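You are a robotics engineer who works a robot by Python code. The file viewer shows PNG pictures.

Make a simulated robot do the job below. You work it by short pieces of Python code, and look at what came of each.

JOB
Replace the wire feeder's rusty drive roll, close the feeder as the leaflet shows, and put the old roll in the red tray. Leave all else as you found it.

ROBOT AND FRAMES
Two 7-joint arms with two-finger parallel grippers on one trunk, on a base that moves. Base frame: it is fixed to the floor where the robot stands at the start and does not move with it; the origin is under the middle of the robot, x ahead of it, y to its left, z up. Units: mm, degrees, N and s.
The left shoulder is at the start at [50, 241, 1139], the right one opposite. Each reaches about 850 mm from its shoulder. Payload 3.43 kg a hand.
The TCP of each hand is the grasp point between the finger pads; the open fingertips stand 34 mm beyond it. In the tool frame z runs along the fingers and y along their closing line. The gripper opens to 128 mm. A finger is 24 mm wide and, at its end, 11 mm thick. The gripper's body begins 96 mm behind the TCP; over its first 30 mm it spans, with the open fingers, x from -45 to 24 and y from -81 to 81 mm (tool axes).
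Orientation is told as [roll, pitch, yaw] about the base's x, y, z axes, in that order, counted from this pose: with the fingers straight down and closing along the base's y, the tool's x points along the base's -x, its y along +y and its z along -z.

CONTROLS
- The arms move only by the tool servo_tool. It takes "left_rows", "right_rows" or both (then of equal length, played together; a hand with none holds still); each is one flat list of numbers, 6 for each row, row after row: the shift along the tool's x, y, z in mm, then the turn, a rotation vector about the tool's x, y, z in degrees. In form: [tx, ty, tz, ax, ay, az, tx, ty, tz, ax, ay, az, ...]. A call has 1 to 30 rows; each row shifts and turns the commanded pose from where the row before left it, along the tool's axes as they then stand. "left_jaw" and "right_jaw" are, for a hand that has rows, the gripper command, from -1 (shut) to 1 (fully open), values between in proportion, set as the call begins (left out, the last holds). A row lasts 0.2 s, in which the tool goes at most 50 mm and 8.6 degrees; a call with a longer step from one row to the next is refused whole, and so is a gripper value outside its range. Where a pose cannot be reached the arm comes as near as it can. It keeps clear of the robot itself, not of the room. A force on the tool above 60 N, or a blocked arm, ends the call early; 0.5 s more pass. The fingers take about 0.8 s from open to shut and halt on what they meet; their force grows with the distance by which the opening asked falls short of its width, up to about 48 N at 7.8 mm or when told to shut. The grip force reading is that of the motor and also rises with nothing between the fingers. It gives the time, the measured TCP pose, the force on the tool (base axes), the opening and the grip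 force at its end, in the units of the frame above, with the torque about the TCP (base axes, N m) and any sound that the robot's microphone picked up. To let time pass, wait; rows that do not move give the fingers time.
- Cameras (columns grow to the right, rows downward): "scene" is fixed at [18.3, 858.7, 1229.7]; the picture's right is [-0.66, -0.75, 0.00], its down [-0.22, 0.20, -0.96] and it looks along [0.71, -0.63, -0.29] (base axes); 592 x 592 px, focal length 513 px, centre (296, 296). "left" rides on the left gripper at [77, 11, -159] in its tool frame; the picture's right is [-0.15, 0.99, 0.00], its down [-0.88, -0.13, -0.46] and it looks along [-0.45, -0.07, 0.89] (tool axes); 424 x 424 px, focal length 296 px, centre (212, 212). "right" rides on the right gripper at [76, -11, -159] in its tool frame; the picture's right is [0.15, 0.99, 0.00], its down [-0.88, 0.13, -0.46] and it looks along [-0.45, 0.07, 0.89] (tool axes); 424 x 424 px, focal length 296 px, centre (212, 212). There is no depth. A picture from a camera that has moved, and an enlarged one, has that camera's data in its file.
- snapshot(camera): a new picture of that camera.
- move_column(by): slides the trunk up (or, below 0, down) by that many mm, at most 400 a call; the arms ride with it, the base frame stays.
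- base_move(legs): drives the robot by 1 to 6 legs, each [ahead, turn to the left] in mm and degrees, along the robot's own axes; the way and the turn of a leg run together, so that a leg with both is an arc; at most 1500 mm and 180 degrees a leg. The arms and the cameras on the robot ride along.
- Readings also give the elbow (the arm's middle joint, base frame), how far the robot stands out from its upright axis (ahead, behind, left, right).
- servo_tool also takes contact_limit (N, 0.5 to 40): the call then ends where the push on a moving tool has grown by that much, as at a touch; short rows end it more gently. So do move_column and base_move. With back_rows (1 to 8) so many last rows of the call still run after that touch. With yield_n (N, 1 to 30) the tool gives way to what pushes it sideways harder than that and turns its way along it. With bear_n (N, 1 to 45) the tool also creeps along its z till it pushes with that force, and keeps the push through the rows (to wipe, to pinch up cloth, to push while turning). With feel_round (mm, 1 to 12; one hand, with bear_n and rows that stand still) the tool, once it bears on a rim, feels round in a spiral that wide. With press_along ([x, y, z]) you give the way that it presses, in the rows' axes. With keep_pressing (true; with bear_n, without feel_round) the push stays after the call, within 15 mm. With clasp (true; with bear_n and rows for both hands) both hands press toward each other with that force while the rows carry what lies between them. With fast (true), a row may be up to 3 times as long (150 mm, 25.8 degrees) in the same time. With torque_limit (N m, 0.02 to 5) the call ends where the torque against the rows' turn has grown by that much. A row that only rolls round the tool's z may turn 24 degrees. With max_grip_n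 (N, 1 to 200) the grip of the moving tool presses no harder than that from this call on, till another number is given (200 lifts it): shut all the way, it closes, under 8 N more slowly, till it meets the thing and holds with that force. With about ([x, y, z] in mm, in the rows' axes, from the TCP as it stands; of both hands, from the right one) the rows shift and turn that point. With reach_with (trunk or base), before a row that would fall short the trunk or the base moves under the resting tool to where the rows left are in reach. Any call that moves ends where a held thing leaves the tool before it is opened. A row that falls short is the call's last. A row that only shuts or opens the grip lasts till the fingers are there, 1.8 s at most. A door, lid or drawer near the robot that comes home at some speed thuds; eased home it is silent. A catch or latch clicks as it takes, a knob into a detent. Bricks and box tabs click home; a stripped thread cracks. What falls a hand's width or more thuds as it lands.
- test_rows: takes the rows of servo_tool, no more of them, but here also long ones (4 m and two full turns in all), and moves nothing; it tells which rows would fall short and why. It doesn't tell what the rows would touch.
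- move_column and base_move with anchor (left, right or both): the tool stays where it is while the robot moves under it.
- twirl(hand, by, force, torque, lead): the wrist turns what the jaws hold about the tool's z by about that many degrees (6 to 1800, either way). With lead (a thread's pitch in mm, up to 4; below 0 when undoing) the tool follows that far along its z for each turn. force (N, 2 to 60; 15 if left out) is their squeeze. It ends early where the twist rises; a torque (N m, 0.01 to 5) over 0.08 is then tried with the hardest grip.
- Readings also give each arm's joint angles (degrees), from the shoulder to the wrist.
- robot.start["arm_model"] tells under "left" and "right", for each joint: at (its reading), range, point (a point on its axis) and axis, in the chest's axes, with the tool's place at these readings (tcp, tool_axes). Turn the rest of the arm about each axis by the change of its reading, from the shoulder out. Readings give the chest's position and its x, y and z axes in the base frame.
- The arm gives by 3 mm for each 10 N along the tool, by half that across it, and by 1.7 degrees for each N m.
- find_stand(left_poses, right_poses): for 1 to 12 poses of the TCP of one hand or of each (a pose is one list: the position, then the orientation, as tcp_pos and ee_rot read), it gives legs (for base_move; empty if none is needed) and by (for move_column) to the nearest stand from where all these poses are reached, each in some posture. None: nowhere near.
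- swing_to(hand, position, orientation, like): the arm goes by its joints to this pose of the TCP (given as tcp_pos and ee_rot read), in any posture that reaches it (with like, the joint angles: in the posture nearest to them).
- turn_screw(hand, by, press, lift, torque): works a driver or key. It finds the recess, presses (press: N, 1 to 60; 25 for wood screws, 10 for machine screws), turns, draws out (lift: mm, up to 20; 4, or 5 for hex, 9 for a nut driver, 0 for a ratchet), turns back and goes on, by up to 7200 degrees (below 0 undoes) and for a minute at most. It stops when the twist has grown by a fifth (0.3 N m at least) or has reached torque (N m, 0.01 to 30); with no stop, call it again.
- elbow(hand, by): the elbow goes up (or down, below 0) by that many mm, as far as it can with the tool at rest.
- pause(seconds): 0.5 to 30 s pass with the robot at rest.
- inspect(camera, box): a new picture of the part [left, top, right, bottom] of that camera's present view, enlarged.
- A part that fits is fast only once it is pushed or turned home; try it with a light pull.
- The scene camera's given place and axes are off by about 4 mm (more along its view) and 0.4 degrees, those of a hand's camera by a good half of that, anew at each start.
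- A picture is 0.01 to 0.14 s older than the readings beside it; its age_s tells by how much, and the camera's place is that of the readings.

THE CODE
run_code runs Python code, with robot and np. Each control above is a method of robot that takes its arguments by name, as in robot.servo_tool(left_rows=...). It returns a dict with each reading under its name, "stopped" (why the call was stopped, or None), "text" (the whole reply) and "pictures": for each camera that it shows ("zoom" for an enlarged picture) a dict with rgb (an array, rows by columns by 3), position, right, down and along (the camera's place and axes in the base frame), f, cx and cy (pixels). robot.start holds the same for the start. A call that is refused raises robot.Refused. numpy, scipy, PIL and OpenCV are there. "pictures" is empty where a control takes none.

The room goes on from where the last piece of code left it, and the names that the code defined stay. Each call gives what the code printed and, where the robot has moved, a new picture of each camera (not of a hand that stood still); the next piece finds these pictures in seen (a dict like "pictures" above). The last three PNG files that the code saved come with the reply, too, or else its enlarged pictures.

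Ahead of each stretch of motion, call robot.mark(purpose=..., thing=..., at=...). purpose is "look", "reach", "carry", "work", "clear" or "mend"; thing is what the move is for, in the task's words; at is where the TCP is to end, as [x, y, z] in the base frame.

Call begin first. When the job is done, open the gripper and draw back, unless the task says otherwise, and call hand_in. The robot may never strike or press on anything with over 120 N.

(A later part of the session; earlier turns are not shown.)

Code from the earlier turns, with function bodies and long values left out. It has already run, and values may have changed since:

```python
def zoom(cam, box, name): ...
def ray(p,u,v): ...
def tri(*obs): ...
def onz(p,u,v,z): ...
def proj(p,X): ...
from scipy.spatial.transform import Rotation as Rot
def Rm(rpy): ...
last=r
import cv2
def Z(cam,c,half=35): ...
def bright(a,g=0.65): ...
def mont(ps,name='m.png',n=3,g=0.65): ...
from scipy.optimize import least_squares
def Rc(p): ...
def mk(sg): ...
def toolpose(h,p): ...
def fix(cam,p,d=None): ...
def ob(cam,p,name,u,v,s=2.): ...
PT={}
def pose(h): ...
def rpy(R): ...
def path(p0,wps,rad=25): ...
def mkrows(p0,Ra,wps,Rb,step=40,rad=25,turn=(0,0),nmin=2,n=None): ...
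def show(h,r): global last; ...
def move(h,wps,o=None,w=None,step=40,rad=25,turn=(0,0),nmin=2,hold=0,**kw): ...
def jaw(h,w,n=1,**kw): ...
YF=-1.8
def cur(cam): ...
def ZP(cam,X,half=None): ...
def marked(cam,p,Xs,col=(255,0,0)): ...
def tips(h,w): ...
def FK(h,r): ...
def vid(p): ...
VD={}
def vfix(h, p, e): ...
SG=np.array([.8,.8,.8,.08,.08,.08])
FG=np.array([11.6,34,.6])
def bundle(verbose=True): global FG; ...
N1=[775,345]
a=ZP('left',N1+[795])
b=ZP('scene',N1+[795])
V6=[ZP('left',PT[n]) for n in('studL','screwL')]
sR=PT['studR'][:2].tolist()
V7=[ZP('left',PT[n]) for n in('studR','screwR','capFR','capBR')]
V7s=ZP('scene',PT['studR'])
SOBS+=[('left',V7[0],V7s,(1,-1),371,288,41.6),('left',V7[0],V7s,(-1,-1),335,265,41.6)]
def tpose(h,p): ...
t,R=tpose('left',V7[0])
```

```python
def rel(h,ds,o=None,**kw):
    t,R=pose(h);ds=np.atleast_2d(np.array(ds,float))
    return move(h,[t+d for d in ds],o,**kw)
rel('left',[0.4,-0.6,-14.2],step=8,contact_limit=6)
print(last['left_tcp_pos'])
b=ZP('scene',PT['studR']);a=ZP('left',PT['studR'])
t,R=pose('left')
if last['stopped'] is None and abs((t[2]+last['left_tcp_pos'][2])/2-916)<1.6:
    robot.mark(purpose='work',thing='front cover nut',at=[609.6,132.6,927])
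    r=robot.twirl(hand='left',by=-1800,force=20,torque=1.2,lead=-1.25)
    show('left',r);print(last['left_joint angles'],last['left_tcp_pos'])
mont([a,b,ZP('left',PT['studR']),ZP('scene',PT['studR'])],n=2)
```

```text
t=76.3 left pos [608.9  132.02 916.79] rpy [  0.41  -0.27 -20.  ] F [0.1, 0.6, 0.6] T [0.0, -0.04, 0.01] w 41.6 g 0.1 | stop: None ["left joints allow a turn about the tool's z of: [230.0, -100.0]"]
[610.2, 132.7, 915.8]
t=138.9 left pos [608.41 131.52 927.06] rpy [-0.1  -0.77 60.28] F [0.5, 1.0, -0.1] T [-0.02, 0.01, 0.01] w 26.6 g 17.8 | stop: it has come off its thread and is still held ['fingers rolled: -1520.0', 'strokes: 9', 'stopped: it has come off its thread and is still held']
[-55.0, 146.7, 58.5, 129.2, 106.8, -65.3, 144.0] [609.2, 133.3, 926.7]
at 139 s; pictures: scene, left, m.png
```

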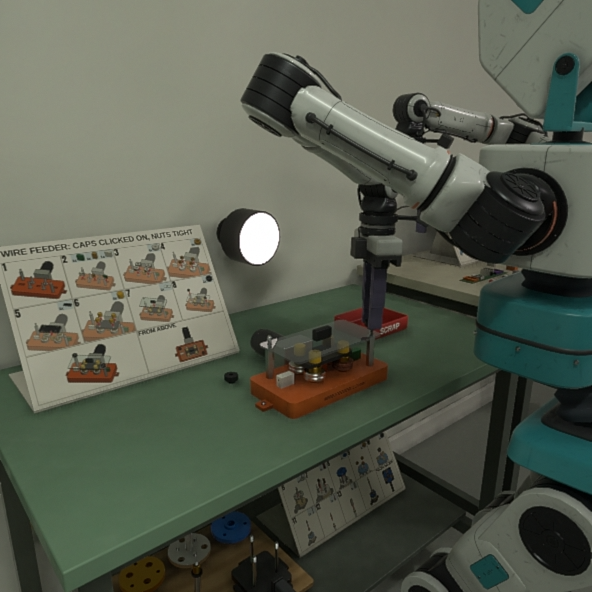

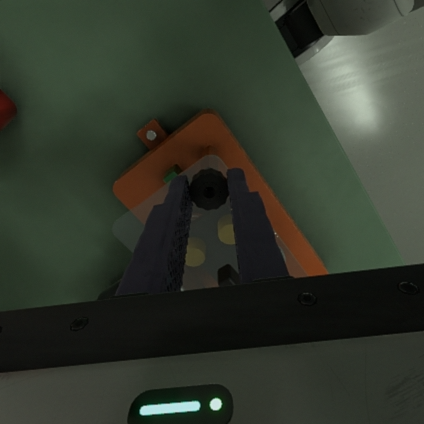

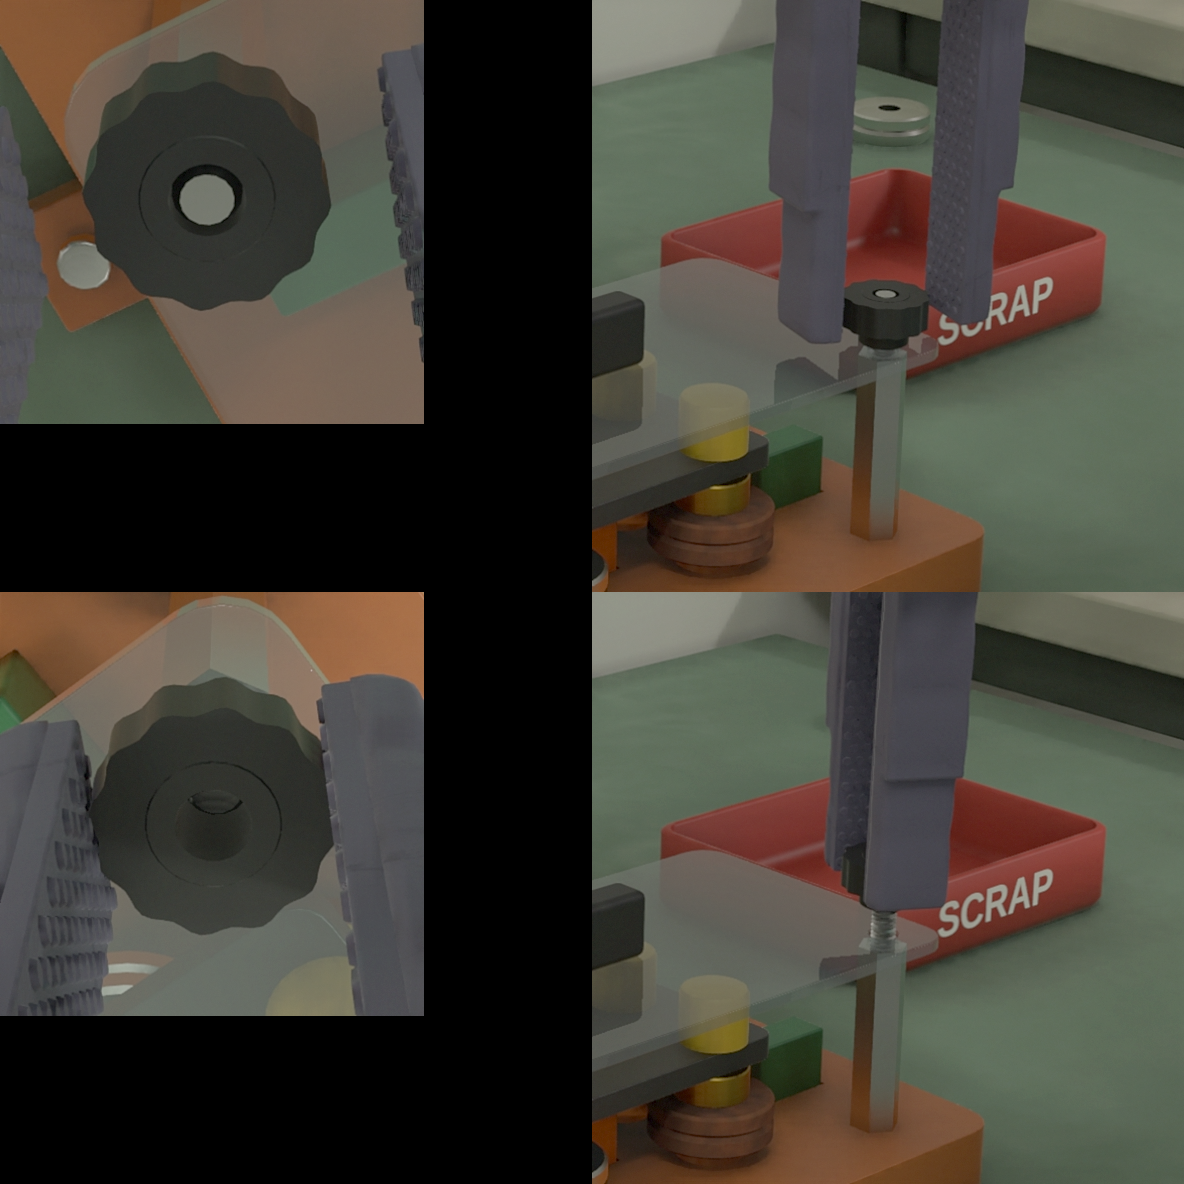

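```python
N2=[775,400]
robot.mark(purpose='carry',thing='front cover nut',at=N2+[821])
t,R=pose('left')
move('left',[t+[0,0,38],N2+[962],N2+[831]],[0,0,65],step=40,rad=25,turn=(15,10))
move('left',[N2+[815]],step=3,contact_limit=3)
print(last['left_tcp_pos'])
HN2=ZP('left',N2+[795])
if last['stopped']:
    robot.mark(purpose='clear',thing='front cover nut',at=N2+[821])
    jaw('left',38)
    C=((PT['studL']+PT['studR'])/2)[:2].tolist()
    robot.mark(purpose='reach',thing='cover handle',at=C+[914])
    move('left',[N2+[958],C+[960],C+[945]],[0,0,90+YF],step=40,rad=25,turn=(20,5))
    print(last['left_tcp_pos'],last['left_joint angles'])
    V8=[ZP('left',X) for X in(C+[899],PT['studR'],PT['studL'],PT['screwR'])];V8s=ZP('scene',C+[890])
    mont([marked('left',p,list(PT.values())+[C+[899]]) for p in V8],n=2)
    mont([marked('scene',V8s,list(PT.values())+tips('left',39)+[C+[899]])],'m2.png')
```

```text
t=142.6 left pos [773.93 401.08 830.92] rpy [-0.09 -0.08 65.  ] F [-0.6, 0.1, -0.1] T [0.01, 0.0, -0.02] w 25.8 g 45.9 | stop: None ["left joints allow a turn about the tool's z of: [250.0, -100.0]"]
t=144.4 left pos [775.28 400.85 822.06] rpy [ 0.01  0.03 64.89] F [0.0, -0.1, 1.0] T [0.03, -0.02, -0.01] w 25.8 g 45.4 | stop: stopped in row 7 (left hand): the force on the tool changed by as much as was asked; the commanded pose now lies on the row's line, as far along as the tool got ["left joints allow a turn about the tool's z of: [250.0, -100.0]", "stopped in row 7 (left hand): the force on the tool changed by as much as was asked; the commanded pose now lies on the row's line, as far along as the tool got"]
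[778.1, 402.0, 819.7]
t=145.2 left pos [775.24 400.94 821.95] rpy [ 0.01  0.04 64.9 ] F [0.2, 0.5, -0.1] T [0.0, -0.01, 0.01] w 37.9 g 0.0 | stop: None ["left joints allow a turn about the tool's z of: [250.0, -100.0]"]
t=148.1 left pos [652.39 222.13 944.  ] rpy [ 0.25 -0.03 88.14] F [0.4, 0.2, -0.2] T [-0.01, -0.02, -0.01] w 37.9 g 0.1 | stop: None ["left joints allow a turn about the tool's z of: [320.0, -30.0]"]
[653.4, 223.7, 943.4] [-41.5, 136.7, 40.6, 123.4, 114.0, -64.1, 147.2]
at 148 s; pictures: scene, left, m.png, m2.png
```

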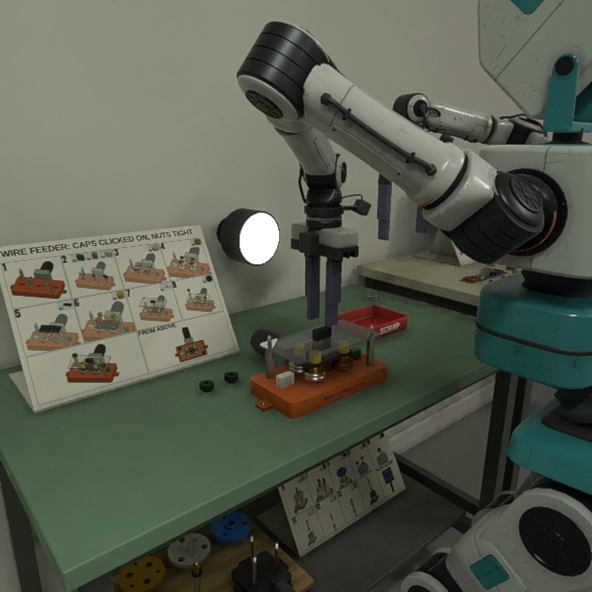

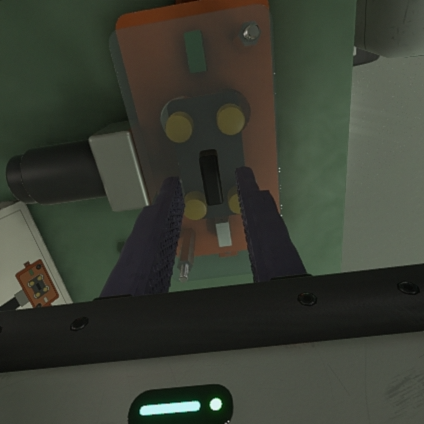

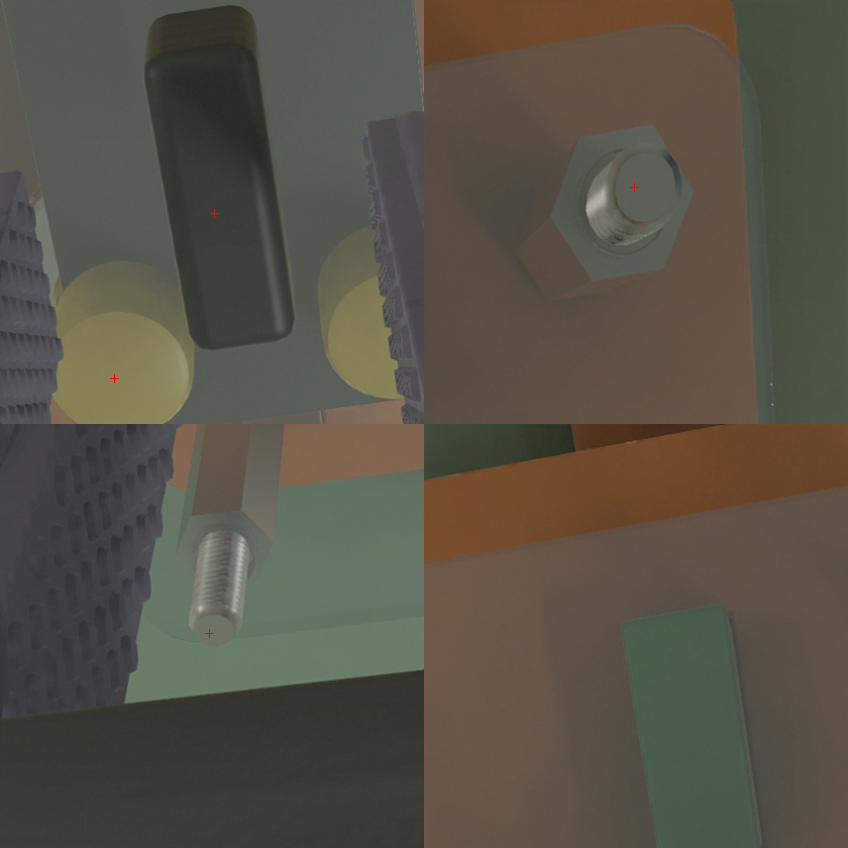

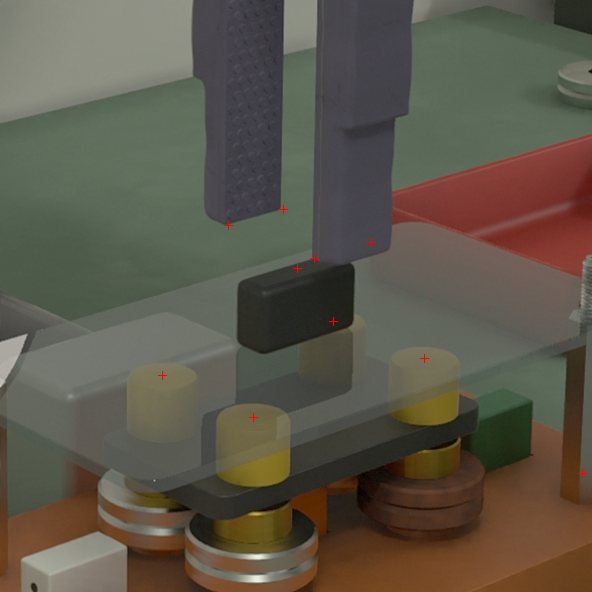

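```python
def loc(h,obs,sobs=()):
    def res(e):
        r=[(proj(fix(h,vfix(h,p,e)),PT[n] if isinstance(n,str) else n)-[u,v])/1.5 for p,n,u,v in obs]
        t,R=toolpose(h,vfix(h,obs[0][0],e))
        r+=[(proj(fix('scene',p),t+R@[sx*FG[0],sy*(op/2+FG[2]),FG[1]])-[u,v])/1.5 for p,(sx,sy),u,v,op in sobs]
        return np.concatenate(r+[e/SG])
    s=least_squares(res,np.zeros(6));VD[vid(obs[0][0])]=s.x;t,R=tpose(h,obs[0][0]);print('loc',t,rpy(R),'delta',s.x,'res',s.fun[:-6]*1.5);return t,R
ob('left',V8[1],'studR',221,185);ob('left',V8[2],'studL',214,206)
SOBS+=[('left',V8[0],V8s,(-1,-1),226,225,37.9),('left',V8[0],V8s,(1,-1),281,209,37.9)]
t,R=loc('left',[(V8[1],'studR',221,185),(V8[2],'studL',214,206)],[(V8s,(-1,-1),226,225,37.9),(V8s,(1,-1),281,209,37.9)])
def TP(h,p): return fix(h,vfix(h,p,VD.get(vid(p),np.zeros(6))))
q=TP('left',V8[0])
e=[onz(q,u,v,896) for u,v in[(146,85),(188,330),(254,62),(294,315)]];print(e);hc=np.mean(e,axis=0);print('handle',hc)
print('yaw',np.degrees(np.arctan2(-(e[1]-e[0]+e[3]-e[2])[0],(e[1]-e[0]+e[3]-e[2])[1])))
```

```text
loc [653.27 222.29 944.09] [ 0.24 -0.05 88.21] delta [ 0.89  0.16  0.09  0.02 -0.01  0.07] res [-0.69 -0.48  0.58  0.85 -0.07 -0.66  0.51 -0.21]
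[array([657.98, 206.87, 896.  ]), array([659.05, 239.55, 896.  ]), array([644.8 , 206.37, 896.  ]), array([645.38, 239.87, 896.  ])]
handle [651.8  223.17 896.  ]
yaw -1.428919894652181
at 148 s; pictures: none, as the robot has not moved
```

```python
rel('left',[-1.4,0.8,-29],[0,0,88.2],w=30,step=15)
jaw('left',0,max_grip_n=35)
print(last['left_tcp_pos'])
V9=[ZP('left',X) for X in(C+[899],PT['studR'],PT['studL'])];V9s=ZP('scene',C+[890])
mont([marked('left',p,list(PT.values())) for p in V9]+[V9s],n=2)
```

```text
t=149.0 left pos [649.2  223.42 914.54] rpy [-0.43 -0.11 88.29] F [-0.6, 0.0, -0.1] T [0.01, -0.01, -0.01] w 29.9 g 0.0 | stop: None ["left joints allow a turn about the tool's z of: [320.0, -20.0]"]
t=150.2 left pos [649.43 223.51 914.43] rpy [-0.44 -0.11 88.29] F [-0.4, -0.6, -1.1] T [0.01, 0.01, 0.02] w 13.4 g 31.3 | stop: None ["left joints allow a turn about the tool's z of: [320.0, -20.0]"]
[651.8, 225.0, 913.4]
at 150 s; pictures: scene, left, m.png
```

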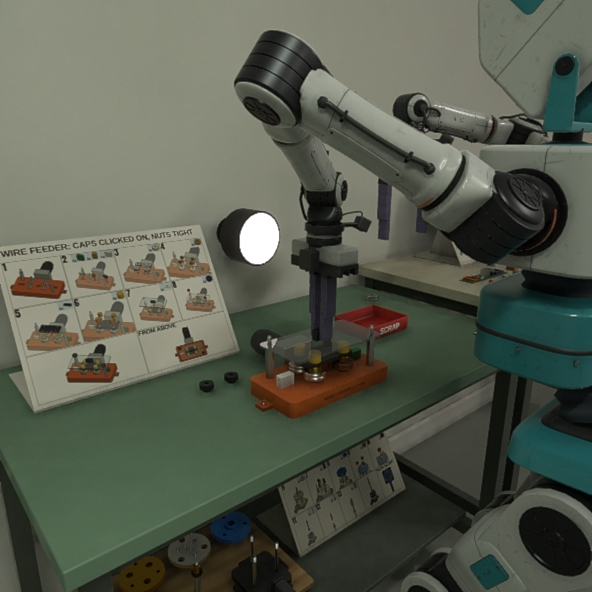

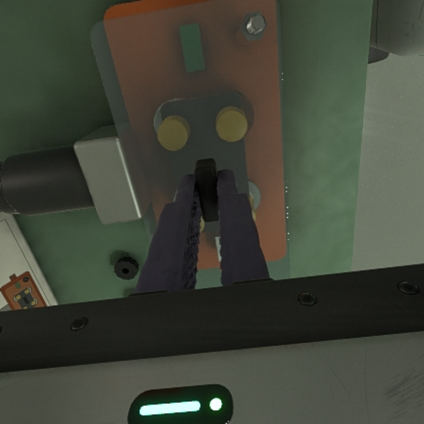

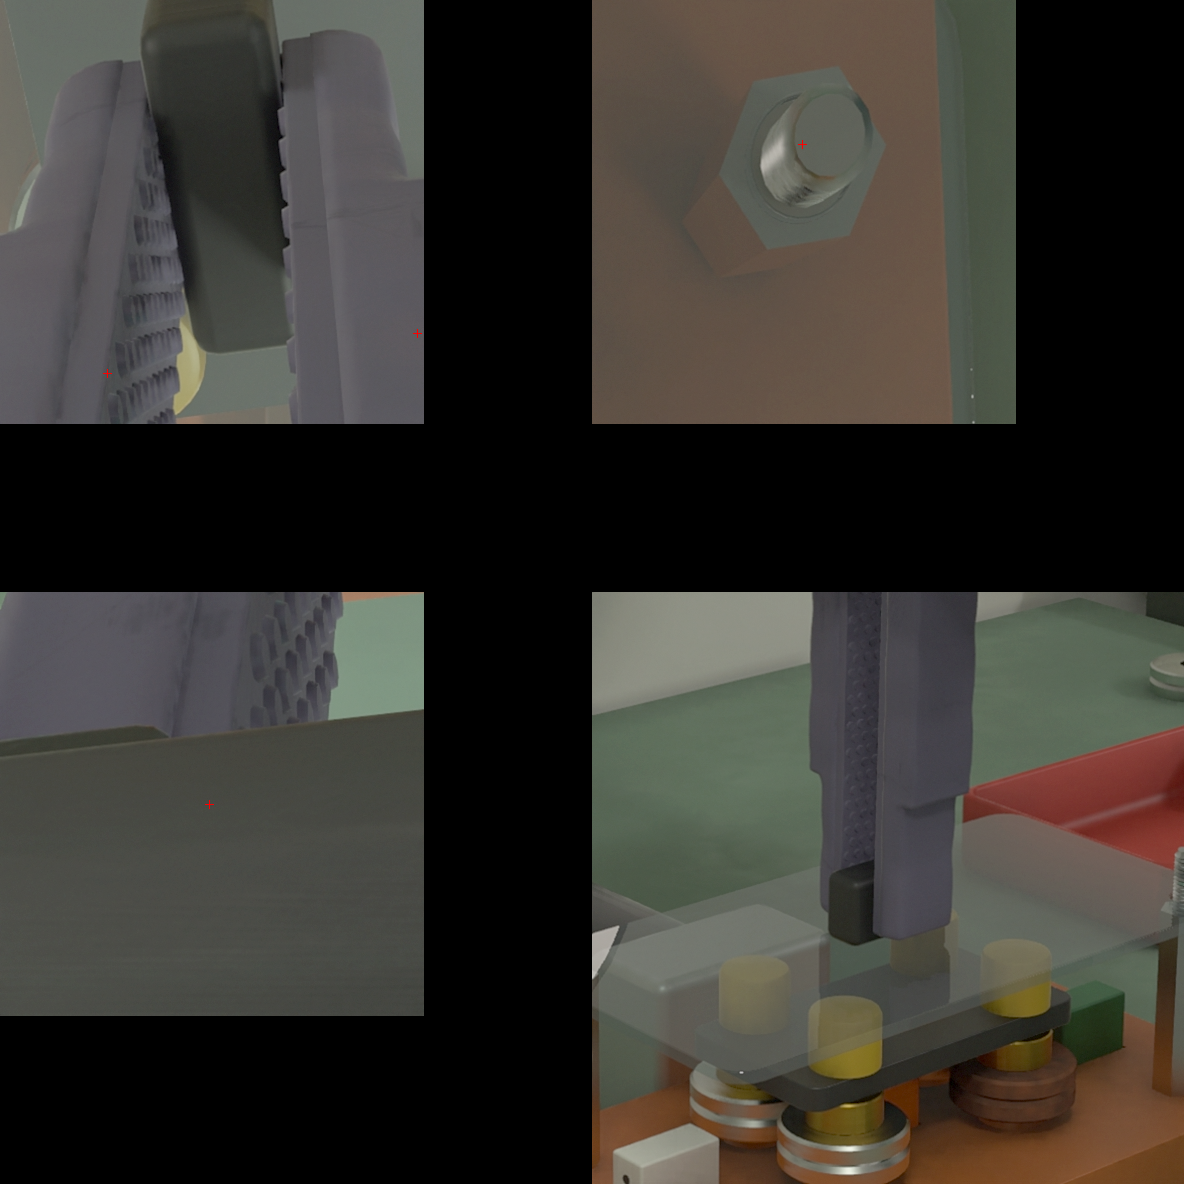

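```python
SG=np.array([1.2,1.2,1.2,.1,.1,.1])
def pose(h):
    t,R=toolpose(h,robot.snapshot(camera=h)['pictures'][h]);f,fr=FK(h,last)
    return (t+np.array(last[h+'_tcp_pos'])+f)/3,Rot.from_matrix([R,Rm(last[h+'_ee_rot']),Rm(fr)]).mean().as_matrix()
def show(h,r):
    global last;last=r
    t,R=pose(h)
    extra=[l for l in r['text'].split('\n') if not l.startswith(('left','right','time','trunk','robot x','stands','chest','stopped'))]
    print(f"t={r['time']} {h} pos",t,'rpy',rpy(R),'F',r.get(h+'_mean force',r[h+'_ft_force']),'T',r[h+'_torque'],'w',r[h+'_width'],'g',r[h+'_finger_force'],'| stop:',(r['stopped'] or '')[:110],extra)
    return t,R
print(pose('left')[0],FK('left',last))
COVER_GRIP=loc('left',[(V9[1],'studR',238,134)])
CV=[720,565]
robot.mark(purpose='carry',thing='cover',at=CV+[821])
rel('left',[0,0,24],step=10,contact_limit=8)
if last['stopped'] is None:
    V10=[ZP('left',X) for X in(PT['studR'],)]+[ZP('scene',PT['studR']),ZP('scene',PT['studL'])]
    t,R=pose('left')
    move('left',[t+[0,0,22],CV+[962],CV+[831]],[0,0,88.2],step=40,rad=25)
    move('left',[CV+[815]],step=3,contact_limit=3)
    mont(V10)
```

```text
[651.09 224.55 913.87] (array([652.03, 225.15, 913.78]), array([-0.34, -0.08, 88.39]))
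loc [651.67 223.81 914.1 ] [-0.45 -0.11 88.31] delta [ 2.24  0.31 -0.33  0.   -0.01  0.02] res [-0.29  0.06]
t=151.6 left pos [650.89 224.74 937.57] rpy [-0.41 -0.09 88.24] F [-0.7, 0.4, -1.1] T [-0.03, -0.03, 0.0] w 13.4 g 31.0 | stop:  []
t=155.2 left pos [718.64 564.52 831.56] rpy [-0.02 -0.04 88.21] F [0.2, 0.6, -0.4] T [-0.04, 0.01, 0.0] w 13.4 g 31.1 | stop:  []
t=157.0 left pos [720.43 563.93 822.81] rpy [-0.07 -0.12 88.27] F [-0.8, 0.4, -0.4] T [-0.12, -0.04, -0.02] w 13.4 g 31.0 | stop: stopped in row 7 (left hand): the force on the tool changed by as much as was asked; the commanded pose now li []
at 157 s; pictures: scene, left, m.png
```

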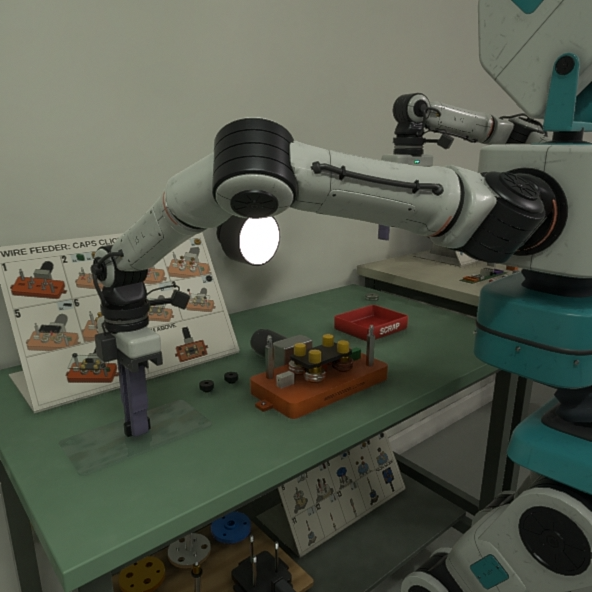

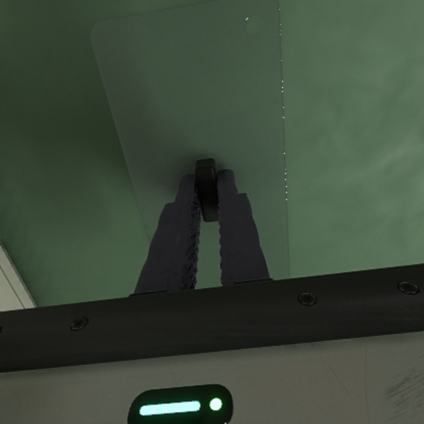

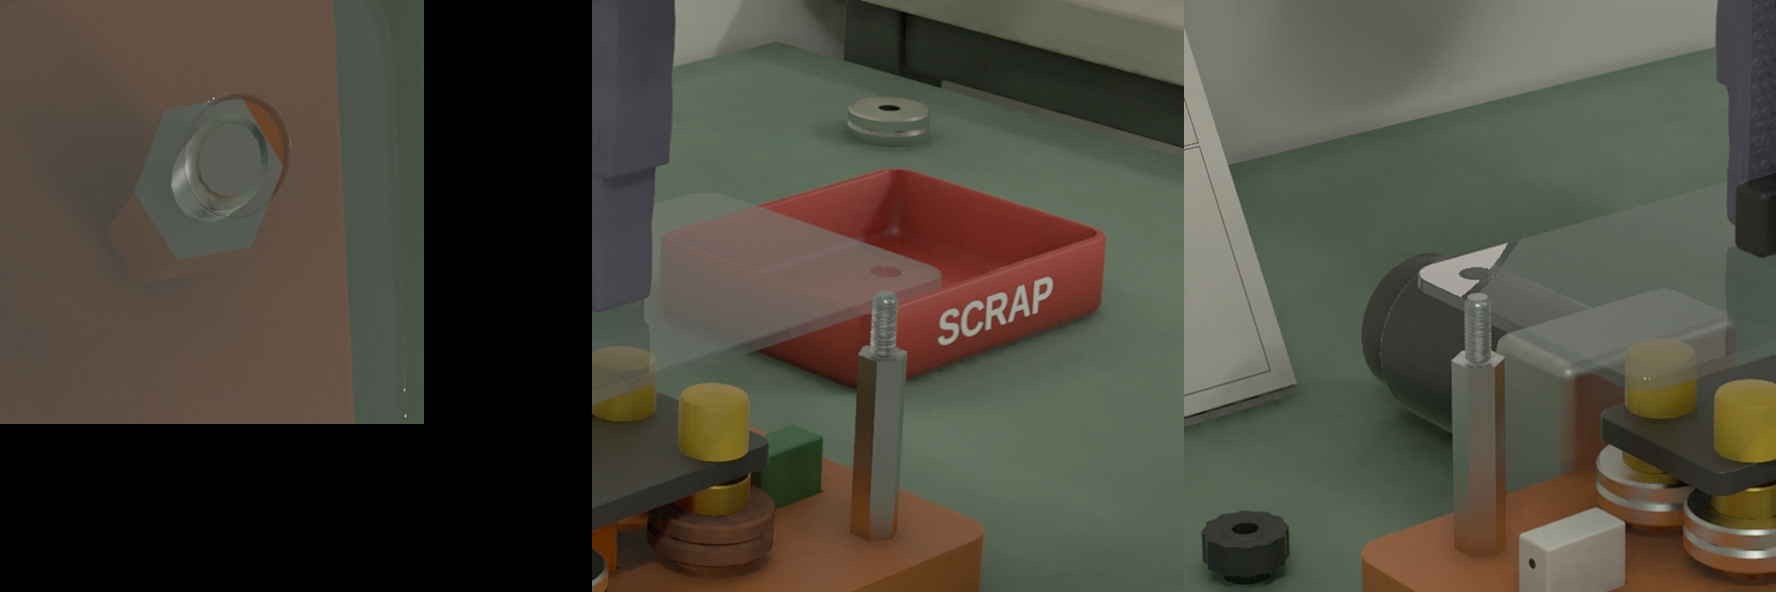

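```python
HCV=[Z('left',(208,192)),Z('left',(251,35))]
robot.mark(purpose='clear',thing='cover',at=CV+[822])
jaw('left',36)
cp={k:PT['cap'+k][:2].tolist() for k in('FL','BL','FR','BR')}
robot.mark(purpose='reach',thing='front left cap',at=cp['FL']+[886.5])
move('left',[CV+[900],[665,400,958],cp['FL']+[955],cp['FL']+[910]],[0,0,YF],step=42,rad=35,turn=(25,5))
print(last['left_joint angles'])
V11=[ZP('left',PT['cap'+k]) for k in('FL','BL','FR','BR')]+[ZP('left',PT['screwL']),ZP('left',PT['studR'])];V11s=ZP('scene',PT['capFL'])
mont([marked('left',p,list(PT.values())) for p in V11])
mont([marked('scene',V11s,list(PT.values())+tips('left',37))],'m2.png')
```

```text
t=157.8 left pos [719.35 563.63 822.27] rpy [-0.1  -0.06 88.21] F [-0.05, -0.13, -0.1] T [0.03, 0.0, 0.02] w 36.2 g 0.0 | stop:  []
t=161.4 left pos [633.46 259.3  909.39] rpy [-0.19 -0.02 -1.66] F [0.5, 0.0, -0.5] T [-0.02, -0.01, 0.01] w 36.2 g 0.1 | stop:  []
[-41.6, 128.4, 34.0, 128.3, 104.9, -62.3, 56.7]
at 161 s; pictures: scene, left, m.png, m2.png
```

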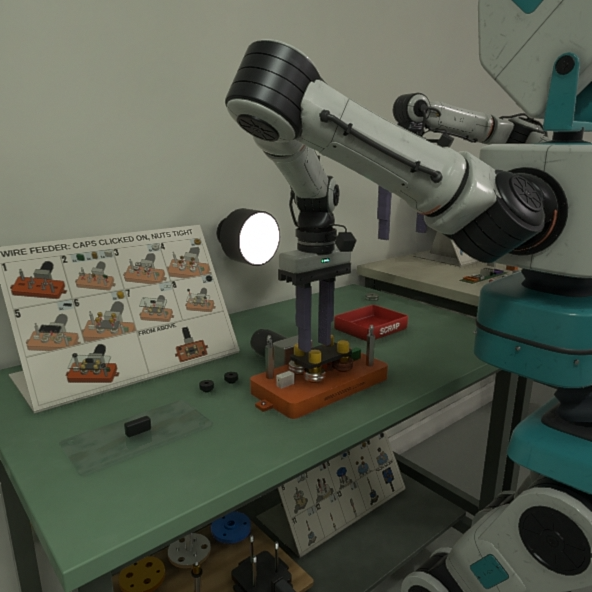

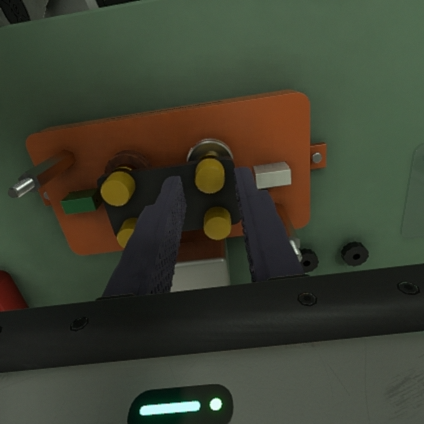

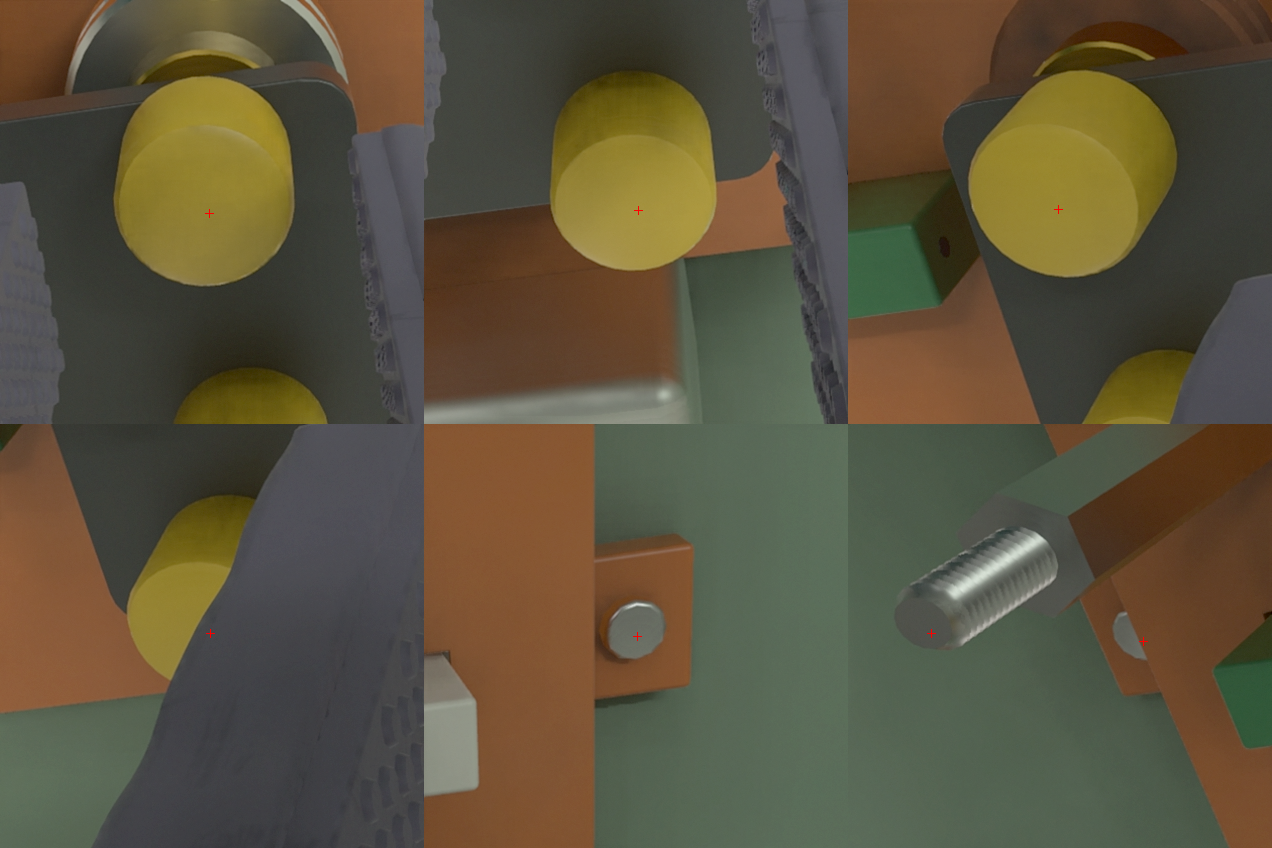

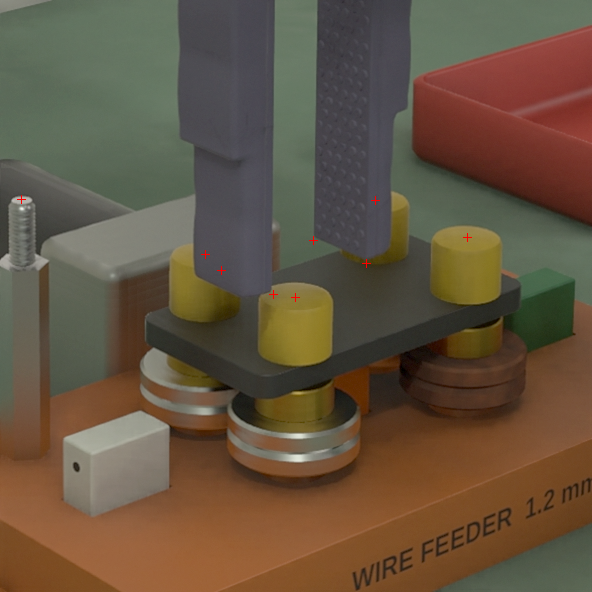

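```python
o=[(V11[0],'capFL',204,205),(V11[1],'capBL',209.5,202),(V11[2],'capFR',205,200),(V11[4],'screwL',212.5,206),(V11[5],'studR',74.5,199)]
for p,n,u,v in o: ob('left',p,n,u,v,3 if 'cap' in n else 2)
SOBS+=[('left',V11[0],V11s,(-1,-1),314,239,36.2),('left',V11[0],V11s,(1,-1),367,260,36.2)]
t,R=loc('left',o,[(V11s,(-1,-1),314,239,36.2),(V11s,(1,-1),367,260,36.2)])
rel('left',np.array(cp['FL']+[886.5])-t,step=14)
jaw('left',0,max_grip_n=200)
CAPG={'FL':[ZP('left',PT['capFL']),ZP('scene',PT['capFL'])]}
robot.mark(purpose='work',thing='front left cap',at=cp['FL']+[912])
rel('left',[0,0,25],step=7,contact_limit=40)
mont(CAPG['FL']+[Z('left',(208,192)),ZP('scene',PT['capFL'])],n=2)
```

```text
loc [634.02 259.38 910.6 ] [-0.24  0.01 -1.67] delta [ 1.27  0.33 -0.2  -0.04 -0.02  0.04] res [ 1.24 -0.58  0.6   1.29 -0.38  0.71  0.04  0.09 -0.75  0.48 -1.04 -3.01 -1.53 -1.25]
t=162.2 left pos [631.51 260.65 886.86] rpy [-0.25 -0.1  -1.6 ] F [0.3, 0.0, -0.3] T [0.0, 0.0, -0.01] w 36.2 g 0.0 | stop:  []
t=163.0 left pos [631.35 260.25 886.73] rpy [-0.22 -0.07 -1.61] F [-0.34, -0.68, -0.04] T [-0.03, 0.02, -0.02] w 21.0 g 47.8 | stop:  []
t=164.6 left pos [632.77 261.39 911.22] rpy [-0.23 -0.1  -1.55] F [-0.3, 0.4, 0.7] T [0.02, 0.01, 0.0] w 21.0 g 48.2 | stop:  ['heard: pop']
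at 165 s; pictures: scene, left, m.png
```

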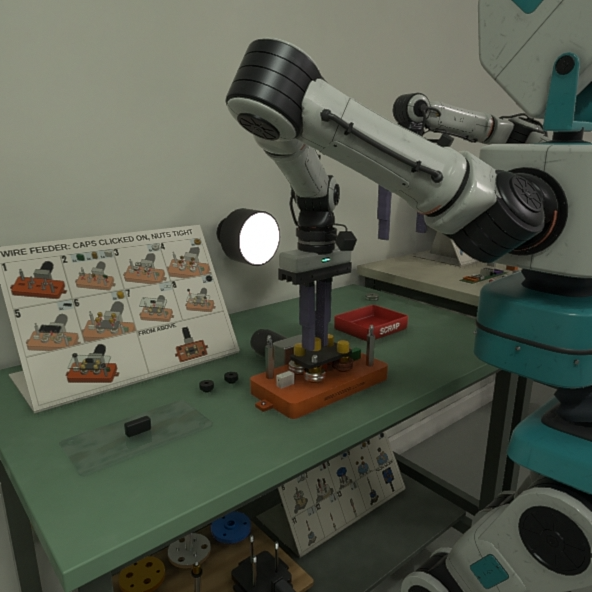

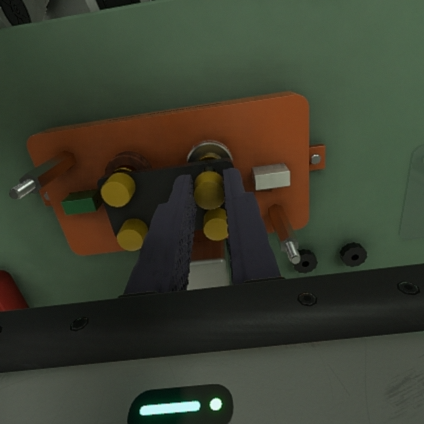

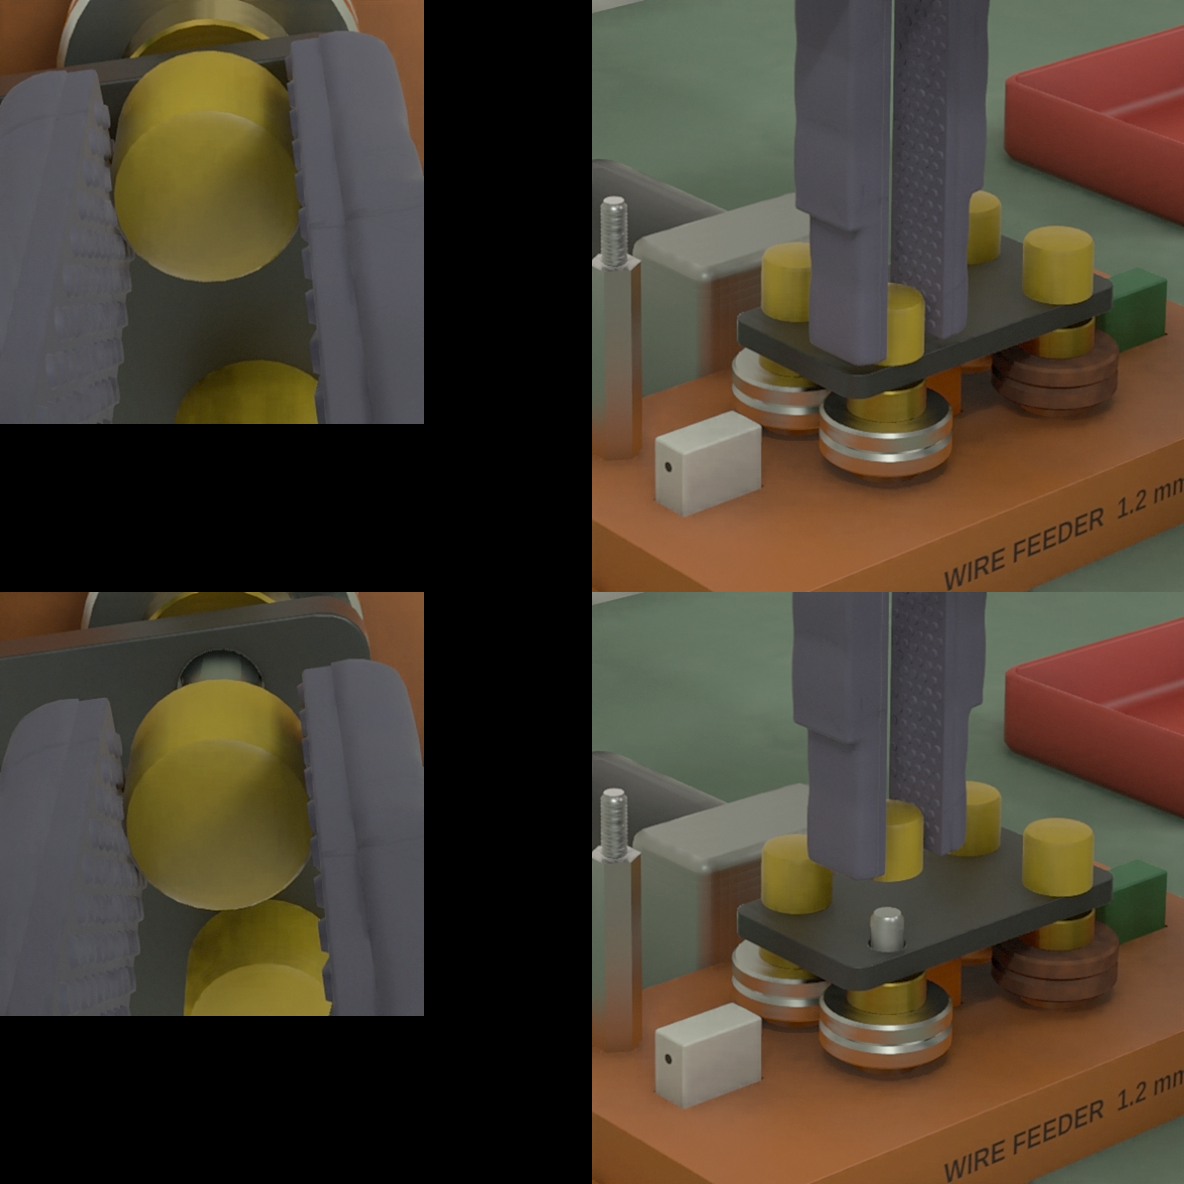

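```python
from scipy.ndimage import map_coordinates, gaussian_filter
from scipy.optimize import minimize
from scipy.spatial import ConvexHull
def yellow(a):
    a=a.astype(float)+3;return gaussian_filter(np.clip(((np.minimum(a[...,0],a[...,1]*1.15)-a[...,2])/a.max(axis=2)-.15)/.3,0,1),1.5)
def hull(q,c,r,z0,z1,R=np.eye(3),t=np.zeros(3)):
    an=np.linspace(0,2*np.pi,48,endpoint=False)
    P=np.array([proj(q,t+R@[c[0]+r*np.cos(a),c[1]+r*np.sin(a),z]) for z in(z0,z1) for a in an]);H=P[ConvexHull(P).vertices]
    H=np.vstack([H,H[:1]]);s=np.r_[0,np.cumsum(np.linalg.norm(np.diff(H,axis=0),axis=1))];k=np.linspace(0,s[-1],120,endpoint=False)
    H=np.column_stack([np.interp(k,s,H[:,0]),np.interp(k,s,H[:,1])]);T=np.roll(H,-1,0)-np.roll(H,1,0);N=np.column_stack([T[:,1],-T[:,0]]);N/=np.linalg.norm(N,axis=1)[:,None]
    if np.sum(N*(H-H.mean(0)))<0:N=-N
    return H,N
def fitcyl(h,p,c,r,z0,z1,feat=yellow,rng=50):
    # returns the top centre's pixel, the score and a marked picture
    q=fix(h,p);H,N=hull(q,c,r,z0,z1);Y=feat(p['rgb'])
    def sc(d):
        f=lambda P:map_coordinates(Y,[P[:,1]+d[1],P[:,0]+d[0]],order=1,mode='nearest')
        return -np.mean(f(H-2.5*N)-f(H+2.5*N))
    d=min([(a,b) for a in range(-rng,rng+1,2) for b in range(-rng,rng+1,2)],key=sc)
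    s=minimize(sc,np.array(d,float),method='Nelder-Mead',options=dict(initial_simplex=np.array([d,(d[0]+1,d[1]),(d[0],d[1]+1)],float)));d=s.x
    a=p['rgb'].copy()
    for u,v in (H+d)[::3]: cv2.circle(a,(int(u),int(v)),1,(255,0,0),-1)
    return proj(q,[c[0],c[1],z1])+d+.5,-s.fun,a
def offs(h,p,uv,z):
    # base-axes offset from the TCP to the seen point that lies at height z
    t,R=toolpose(h,p);tb,Rb=pose(h);X=onz(fix(h,p),uv[0],uv[1],z+t[2]-tb[2]);return X-t
for k,p in zip(('FL','BL','FR'),V11): print(k,fitcyl('left',p,cp[k],11,848.8,866)[:2])
SL={'FL':[590,420],'FR':[630,420],'BL':[670,420],'BR':[710,420]}
def putdown(h,xy,z,w,thing):
    move(h,[list(xy)+[z-6]],step=3,contact_limit=3)
    assert last['stopped'],'no touch'
    PD[thing]=pose(h)
    robot.mark(purpose='clear',thing=thing,at=list(xy)+[z]);jaw(h,w)
PD={}
NM={'FL':'front left cap','BL':'rear left cap','FR':'front right cap','BR':'rear right cap'}
robot.mark(purpose='carry',thing=NM['FL'],at=SL['FL']+[819])
move('left',[[625,285,922],SL['FL']+[915],SL['FL']+[827]],[0,0,YF],rad=40)
putdown('left',SL['FL'],819,36,NM['FL'])
robot.mark(purpose='reach',thing=NM['BL'],at=cp['BL']+[886.5])
move('left',[SL['FL']+[925],[635,320,945],cp['BL']+[942],cp['BL']+[910]],[0,0,YF],rad=30)
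p=ZP('left',PT['capBL']);uv,s_,a=fitcyl('left',p,cp['BL'],11,848.8,866);d=offs('left',p,uv,866);print(uv,s_,d)
mont([a,ZP('scene',SL['FL']+[790])])
```

```text
FL (array([204.31, 204.47]), np.float64(0.6486569514072805))
BL (array([209.51, 200.53]), np.float64(0.3819534883132455))
FR (array([208.62, 199.62]), np.float64(0.5676057221415837))
t=166.5 left pos [588.7  419.42 826.27] rpy [ 0.1   0.24 -1.6 ] F [-0.3, 0.1, -0.4] T [-0.02, -0.02, -0.01] w 21.0 g 47.8 | stop:  []
t=168.3 left pos [590.23 419.77 818.51] rpy [ 0.05  0.31 -1.58] F [0.0, -0.1, -0.1] T [-0.01, -0.02, 0.01] w 21.0 g 48.2 | stop: stopped in row 6 (left hand): the force on the tool changed by as much as was asked; the commanded pose now li []
t=169.0 left pos [589.74 420.03 817.95] rpy [ 0.03  0.3  -1.61] F [-0.19, 0.06, 0.18] T [0.0, 0.0, 0.0] w 35.9 g 0.0 | stop:  []
t=171.7 left pos [674.22 257.43 909.07] rpy [ 0.14  0.26 -2.04] F [-0.1, -0.6, 0.1] T [-0.02, 0.02, 0.0] w 35.9 g 0.0 | stop:  []
[208.5  201.27] 0.5065600438427896 [ -1.4    1.78 -43.07]
at 172 s; pictures: scene, left, m.png
```

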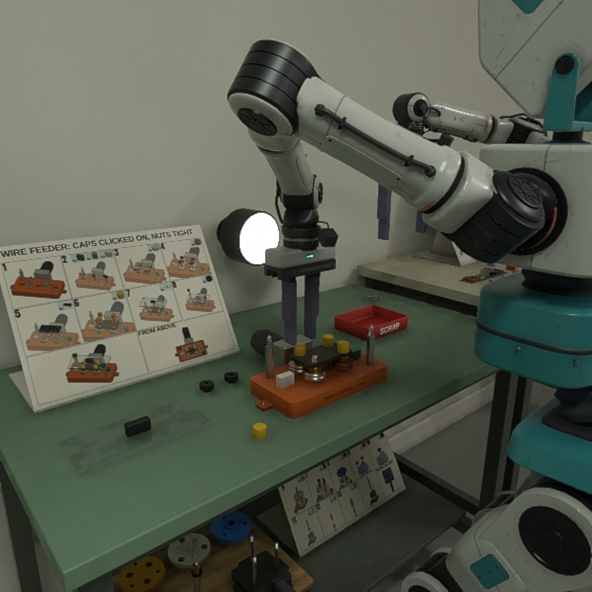

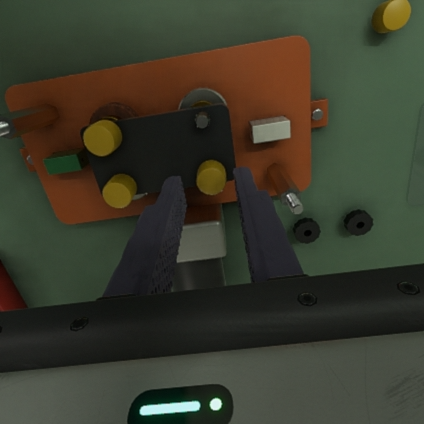

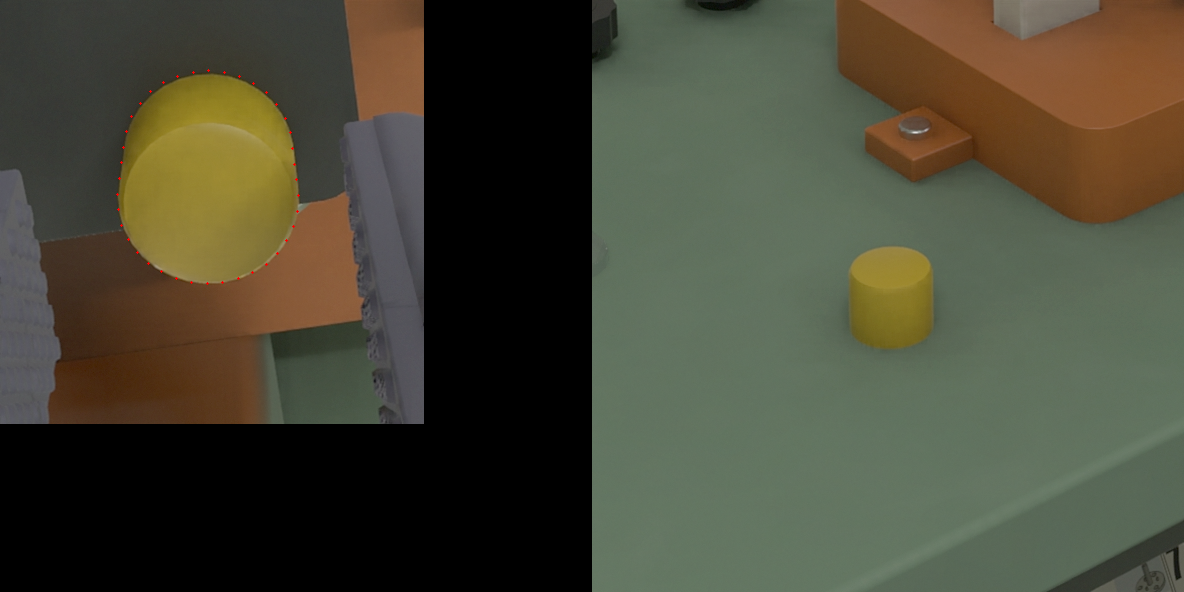

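```python
V12=[p,ZP('left',cp['FL']+[860]),ZP('left',PT['capFR']),ZP('left',PT['capBR']),ZP('left',PT['studL']),ZP('left',PT['screwL'])]
def pullcap(k,d):
    rel('left',[d[0],d[1],d[2]+20.5],step=14)
    jaw('left',0)
    assert 19.5<last['left_width']<22.5
    robot.mark(purpose='work',thing=NM[k],at=cp[k]+[905])
    rel('left',[0,0,18],step=7,contact_limit=40)
    assert last['stopped'] is None and 19.5<last['left_width']<22.5
    CAPG[k]=[Z('left',(208,192)),ZP('scene',PT['cap'+k])]
    robot.mark(purpose='carry',thing=NM[k],at=SL[k]+[819])
    t,R=pose('left')
    move('left',[[t[0],t[1],948],SL[k]+[948],SL[k]+[826]],[0,0,YF],rad=30)
    putdown('left',SL[k],819,36,NM[k])
def tocap(k):
    robot.mark(purpose='reach',thing=NM[k],at=cp[k]+[886.5])
    t,R=pose('left')
    move('left',[[t[0],t[1],945],cp[k]+[945],cp[k]+[910]],[0,0,YF],rad=30)
    p=ZP('left',PT['cap'+k]);uv,s_,a=fitcyl('left',p,cp[k],11,849.5,866);d=offs('left',p,uv,866);print(uv,s_,d)
    return d,s_,a
pullcap('BL',d)
d,s_,a=tocap('FR')
mont([a]+CAPG['BL'])
```

```text
t=172.6 left pos [670.73 258.54 887.49] rpy [ 0.14  0.15 -2.09] F [0.7, -0.4, 0.7] T [-0.01, 0.0, 0.03] w 35.9 g 0.0 | stop:  []
t=173.3 left pos [671.93 259.11 887.54] rpy [ 0.1   0.1  -2.05] F [-0.02, 0.74, 0.47] T [0.04, 0.01, 0.01] w 20.5 g 48.3 | stop:  []
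t=174.5 left pos [672.41 259.13 904.84] rpy [ 0.11  0.07 -2.05] F [0.7, -1.0, 0.2] T [0.04, -0.01, -0.01] w 20.5 g 47.9 | stop:  ['heard: pop']
t=177.0 left pos [669.19 419.06 826.81] rpy [-0.09  0.01 -1.72] F [-0.4, 0.3, -0.1] T [-0.02, 0.0, 0.01] w 20.5 g 48.5 | stop:  []
t=178.5 left pos [669.34 421.15 819.77] rpy [-0.12  0.1  -1.71] F [0.3, 0.3, 0.5] T [-0.02, 0.03, -0.04] w 20.5 g 47.7 | stop: stopped in row 5 (left hand): the force on the tool changed by as much as was asked; the commanded pose now li []
t=179.2 left pos [669.26 421.2  819.7 ] rpy [-0.15  0.1  -1.68] F [0.23, 0.22, 0.18] T [-0.02, 0.01, 0.03] w 36.1 g 0.2 | stop:  []
t=182.3 left pos [629.02 186.94 907.94] rpy [ 0.2  -0.04 -1.64] F [0.7, 0.0, 0.0] T [-0.05, 0.01, -0.01] w 36.1 g 0.0 | stop:  []
[215.86 194.58] 0.6546959277061739 [  0.57   1.6  -41.94]
at 182 s; pictures: scene, left, m.png
```

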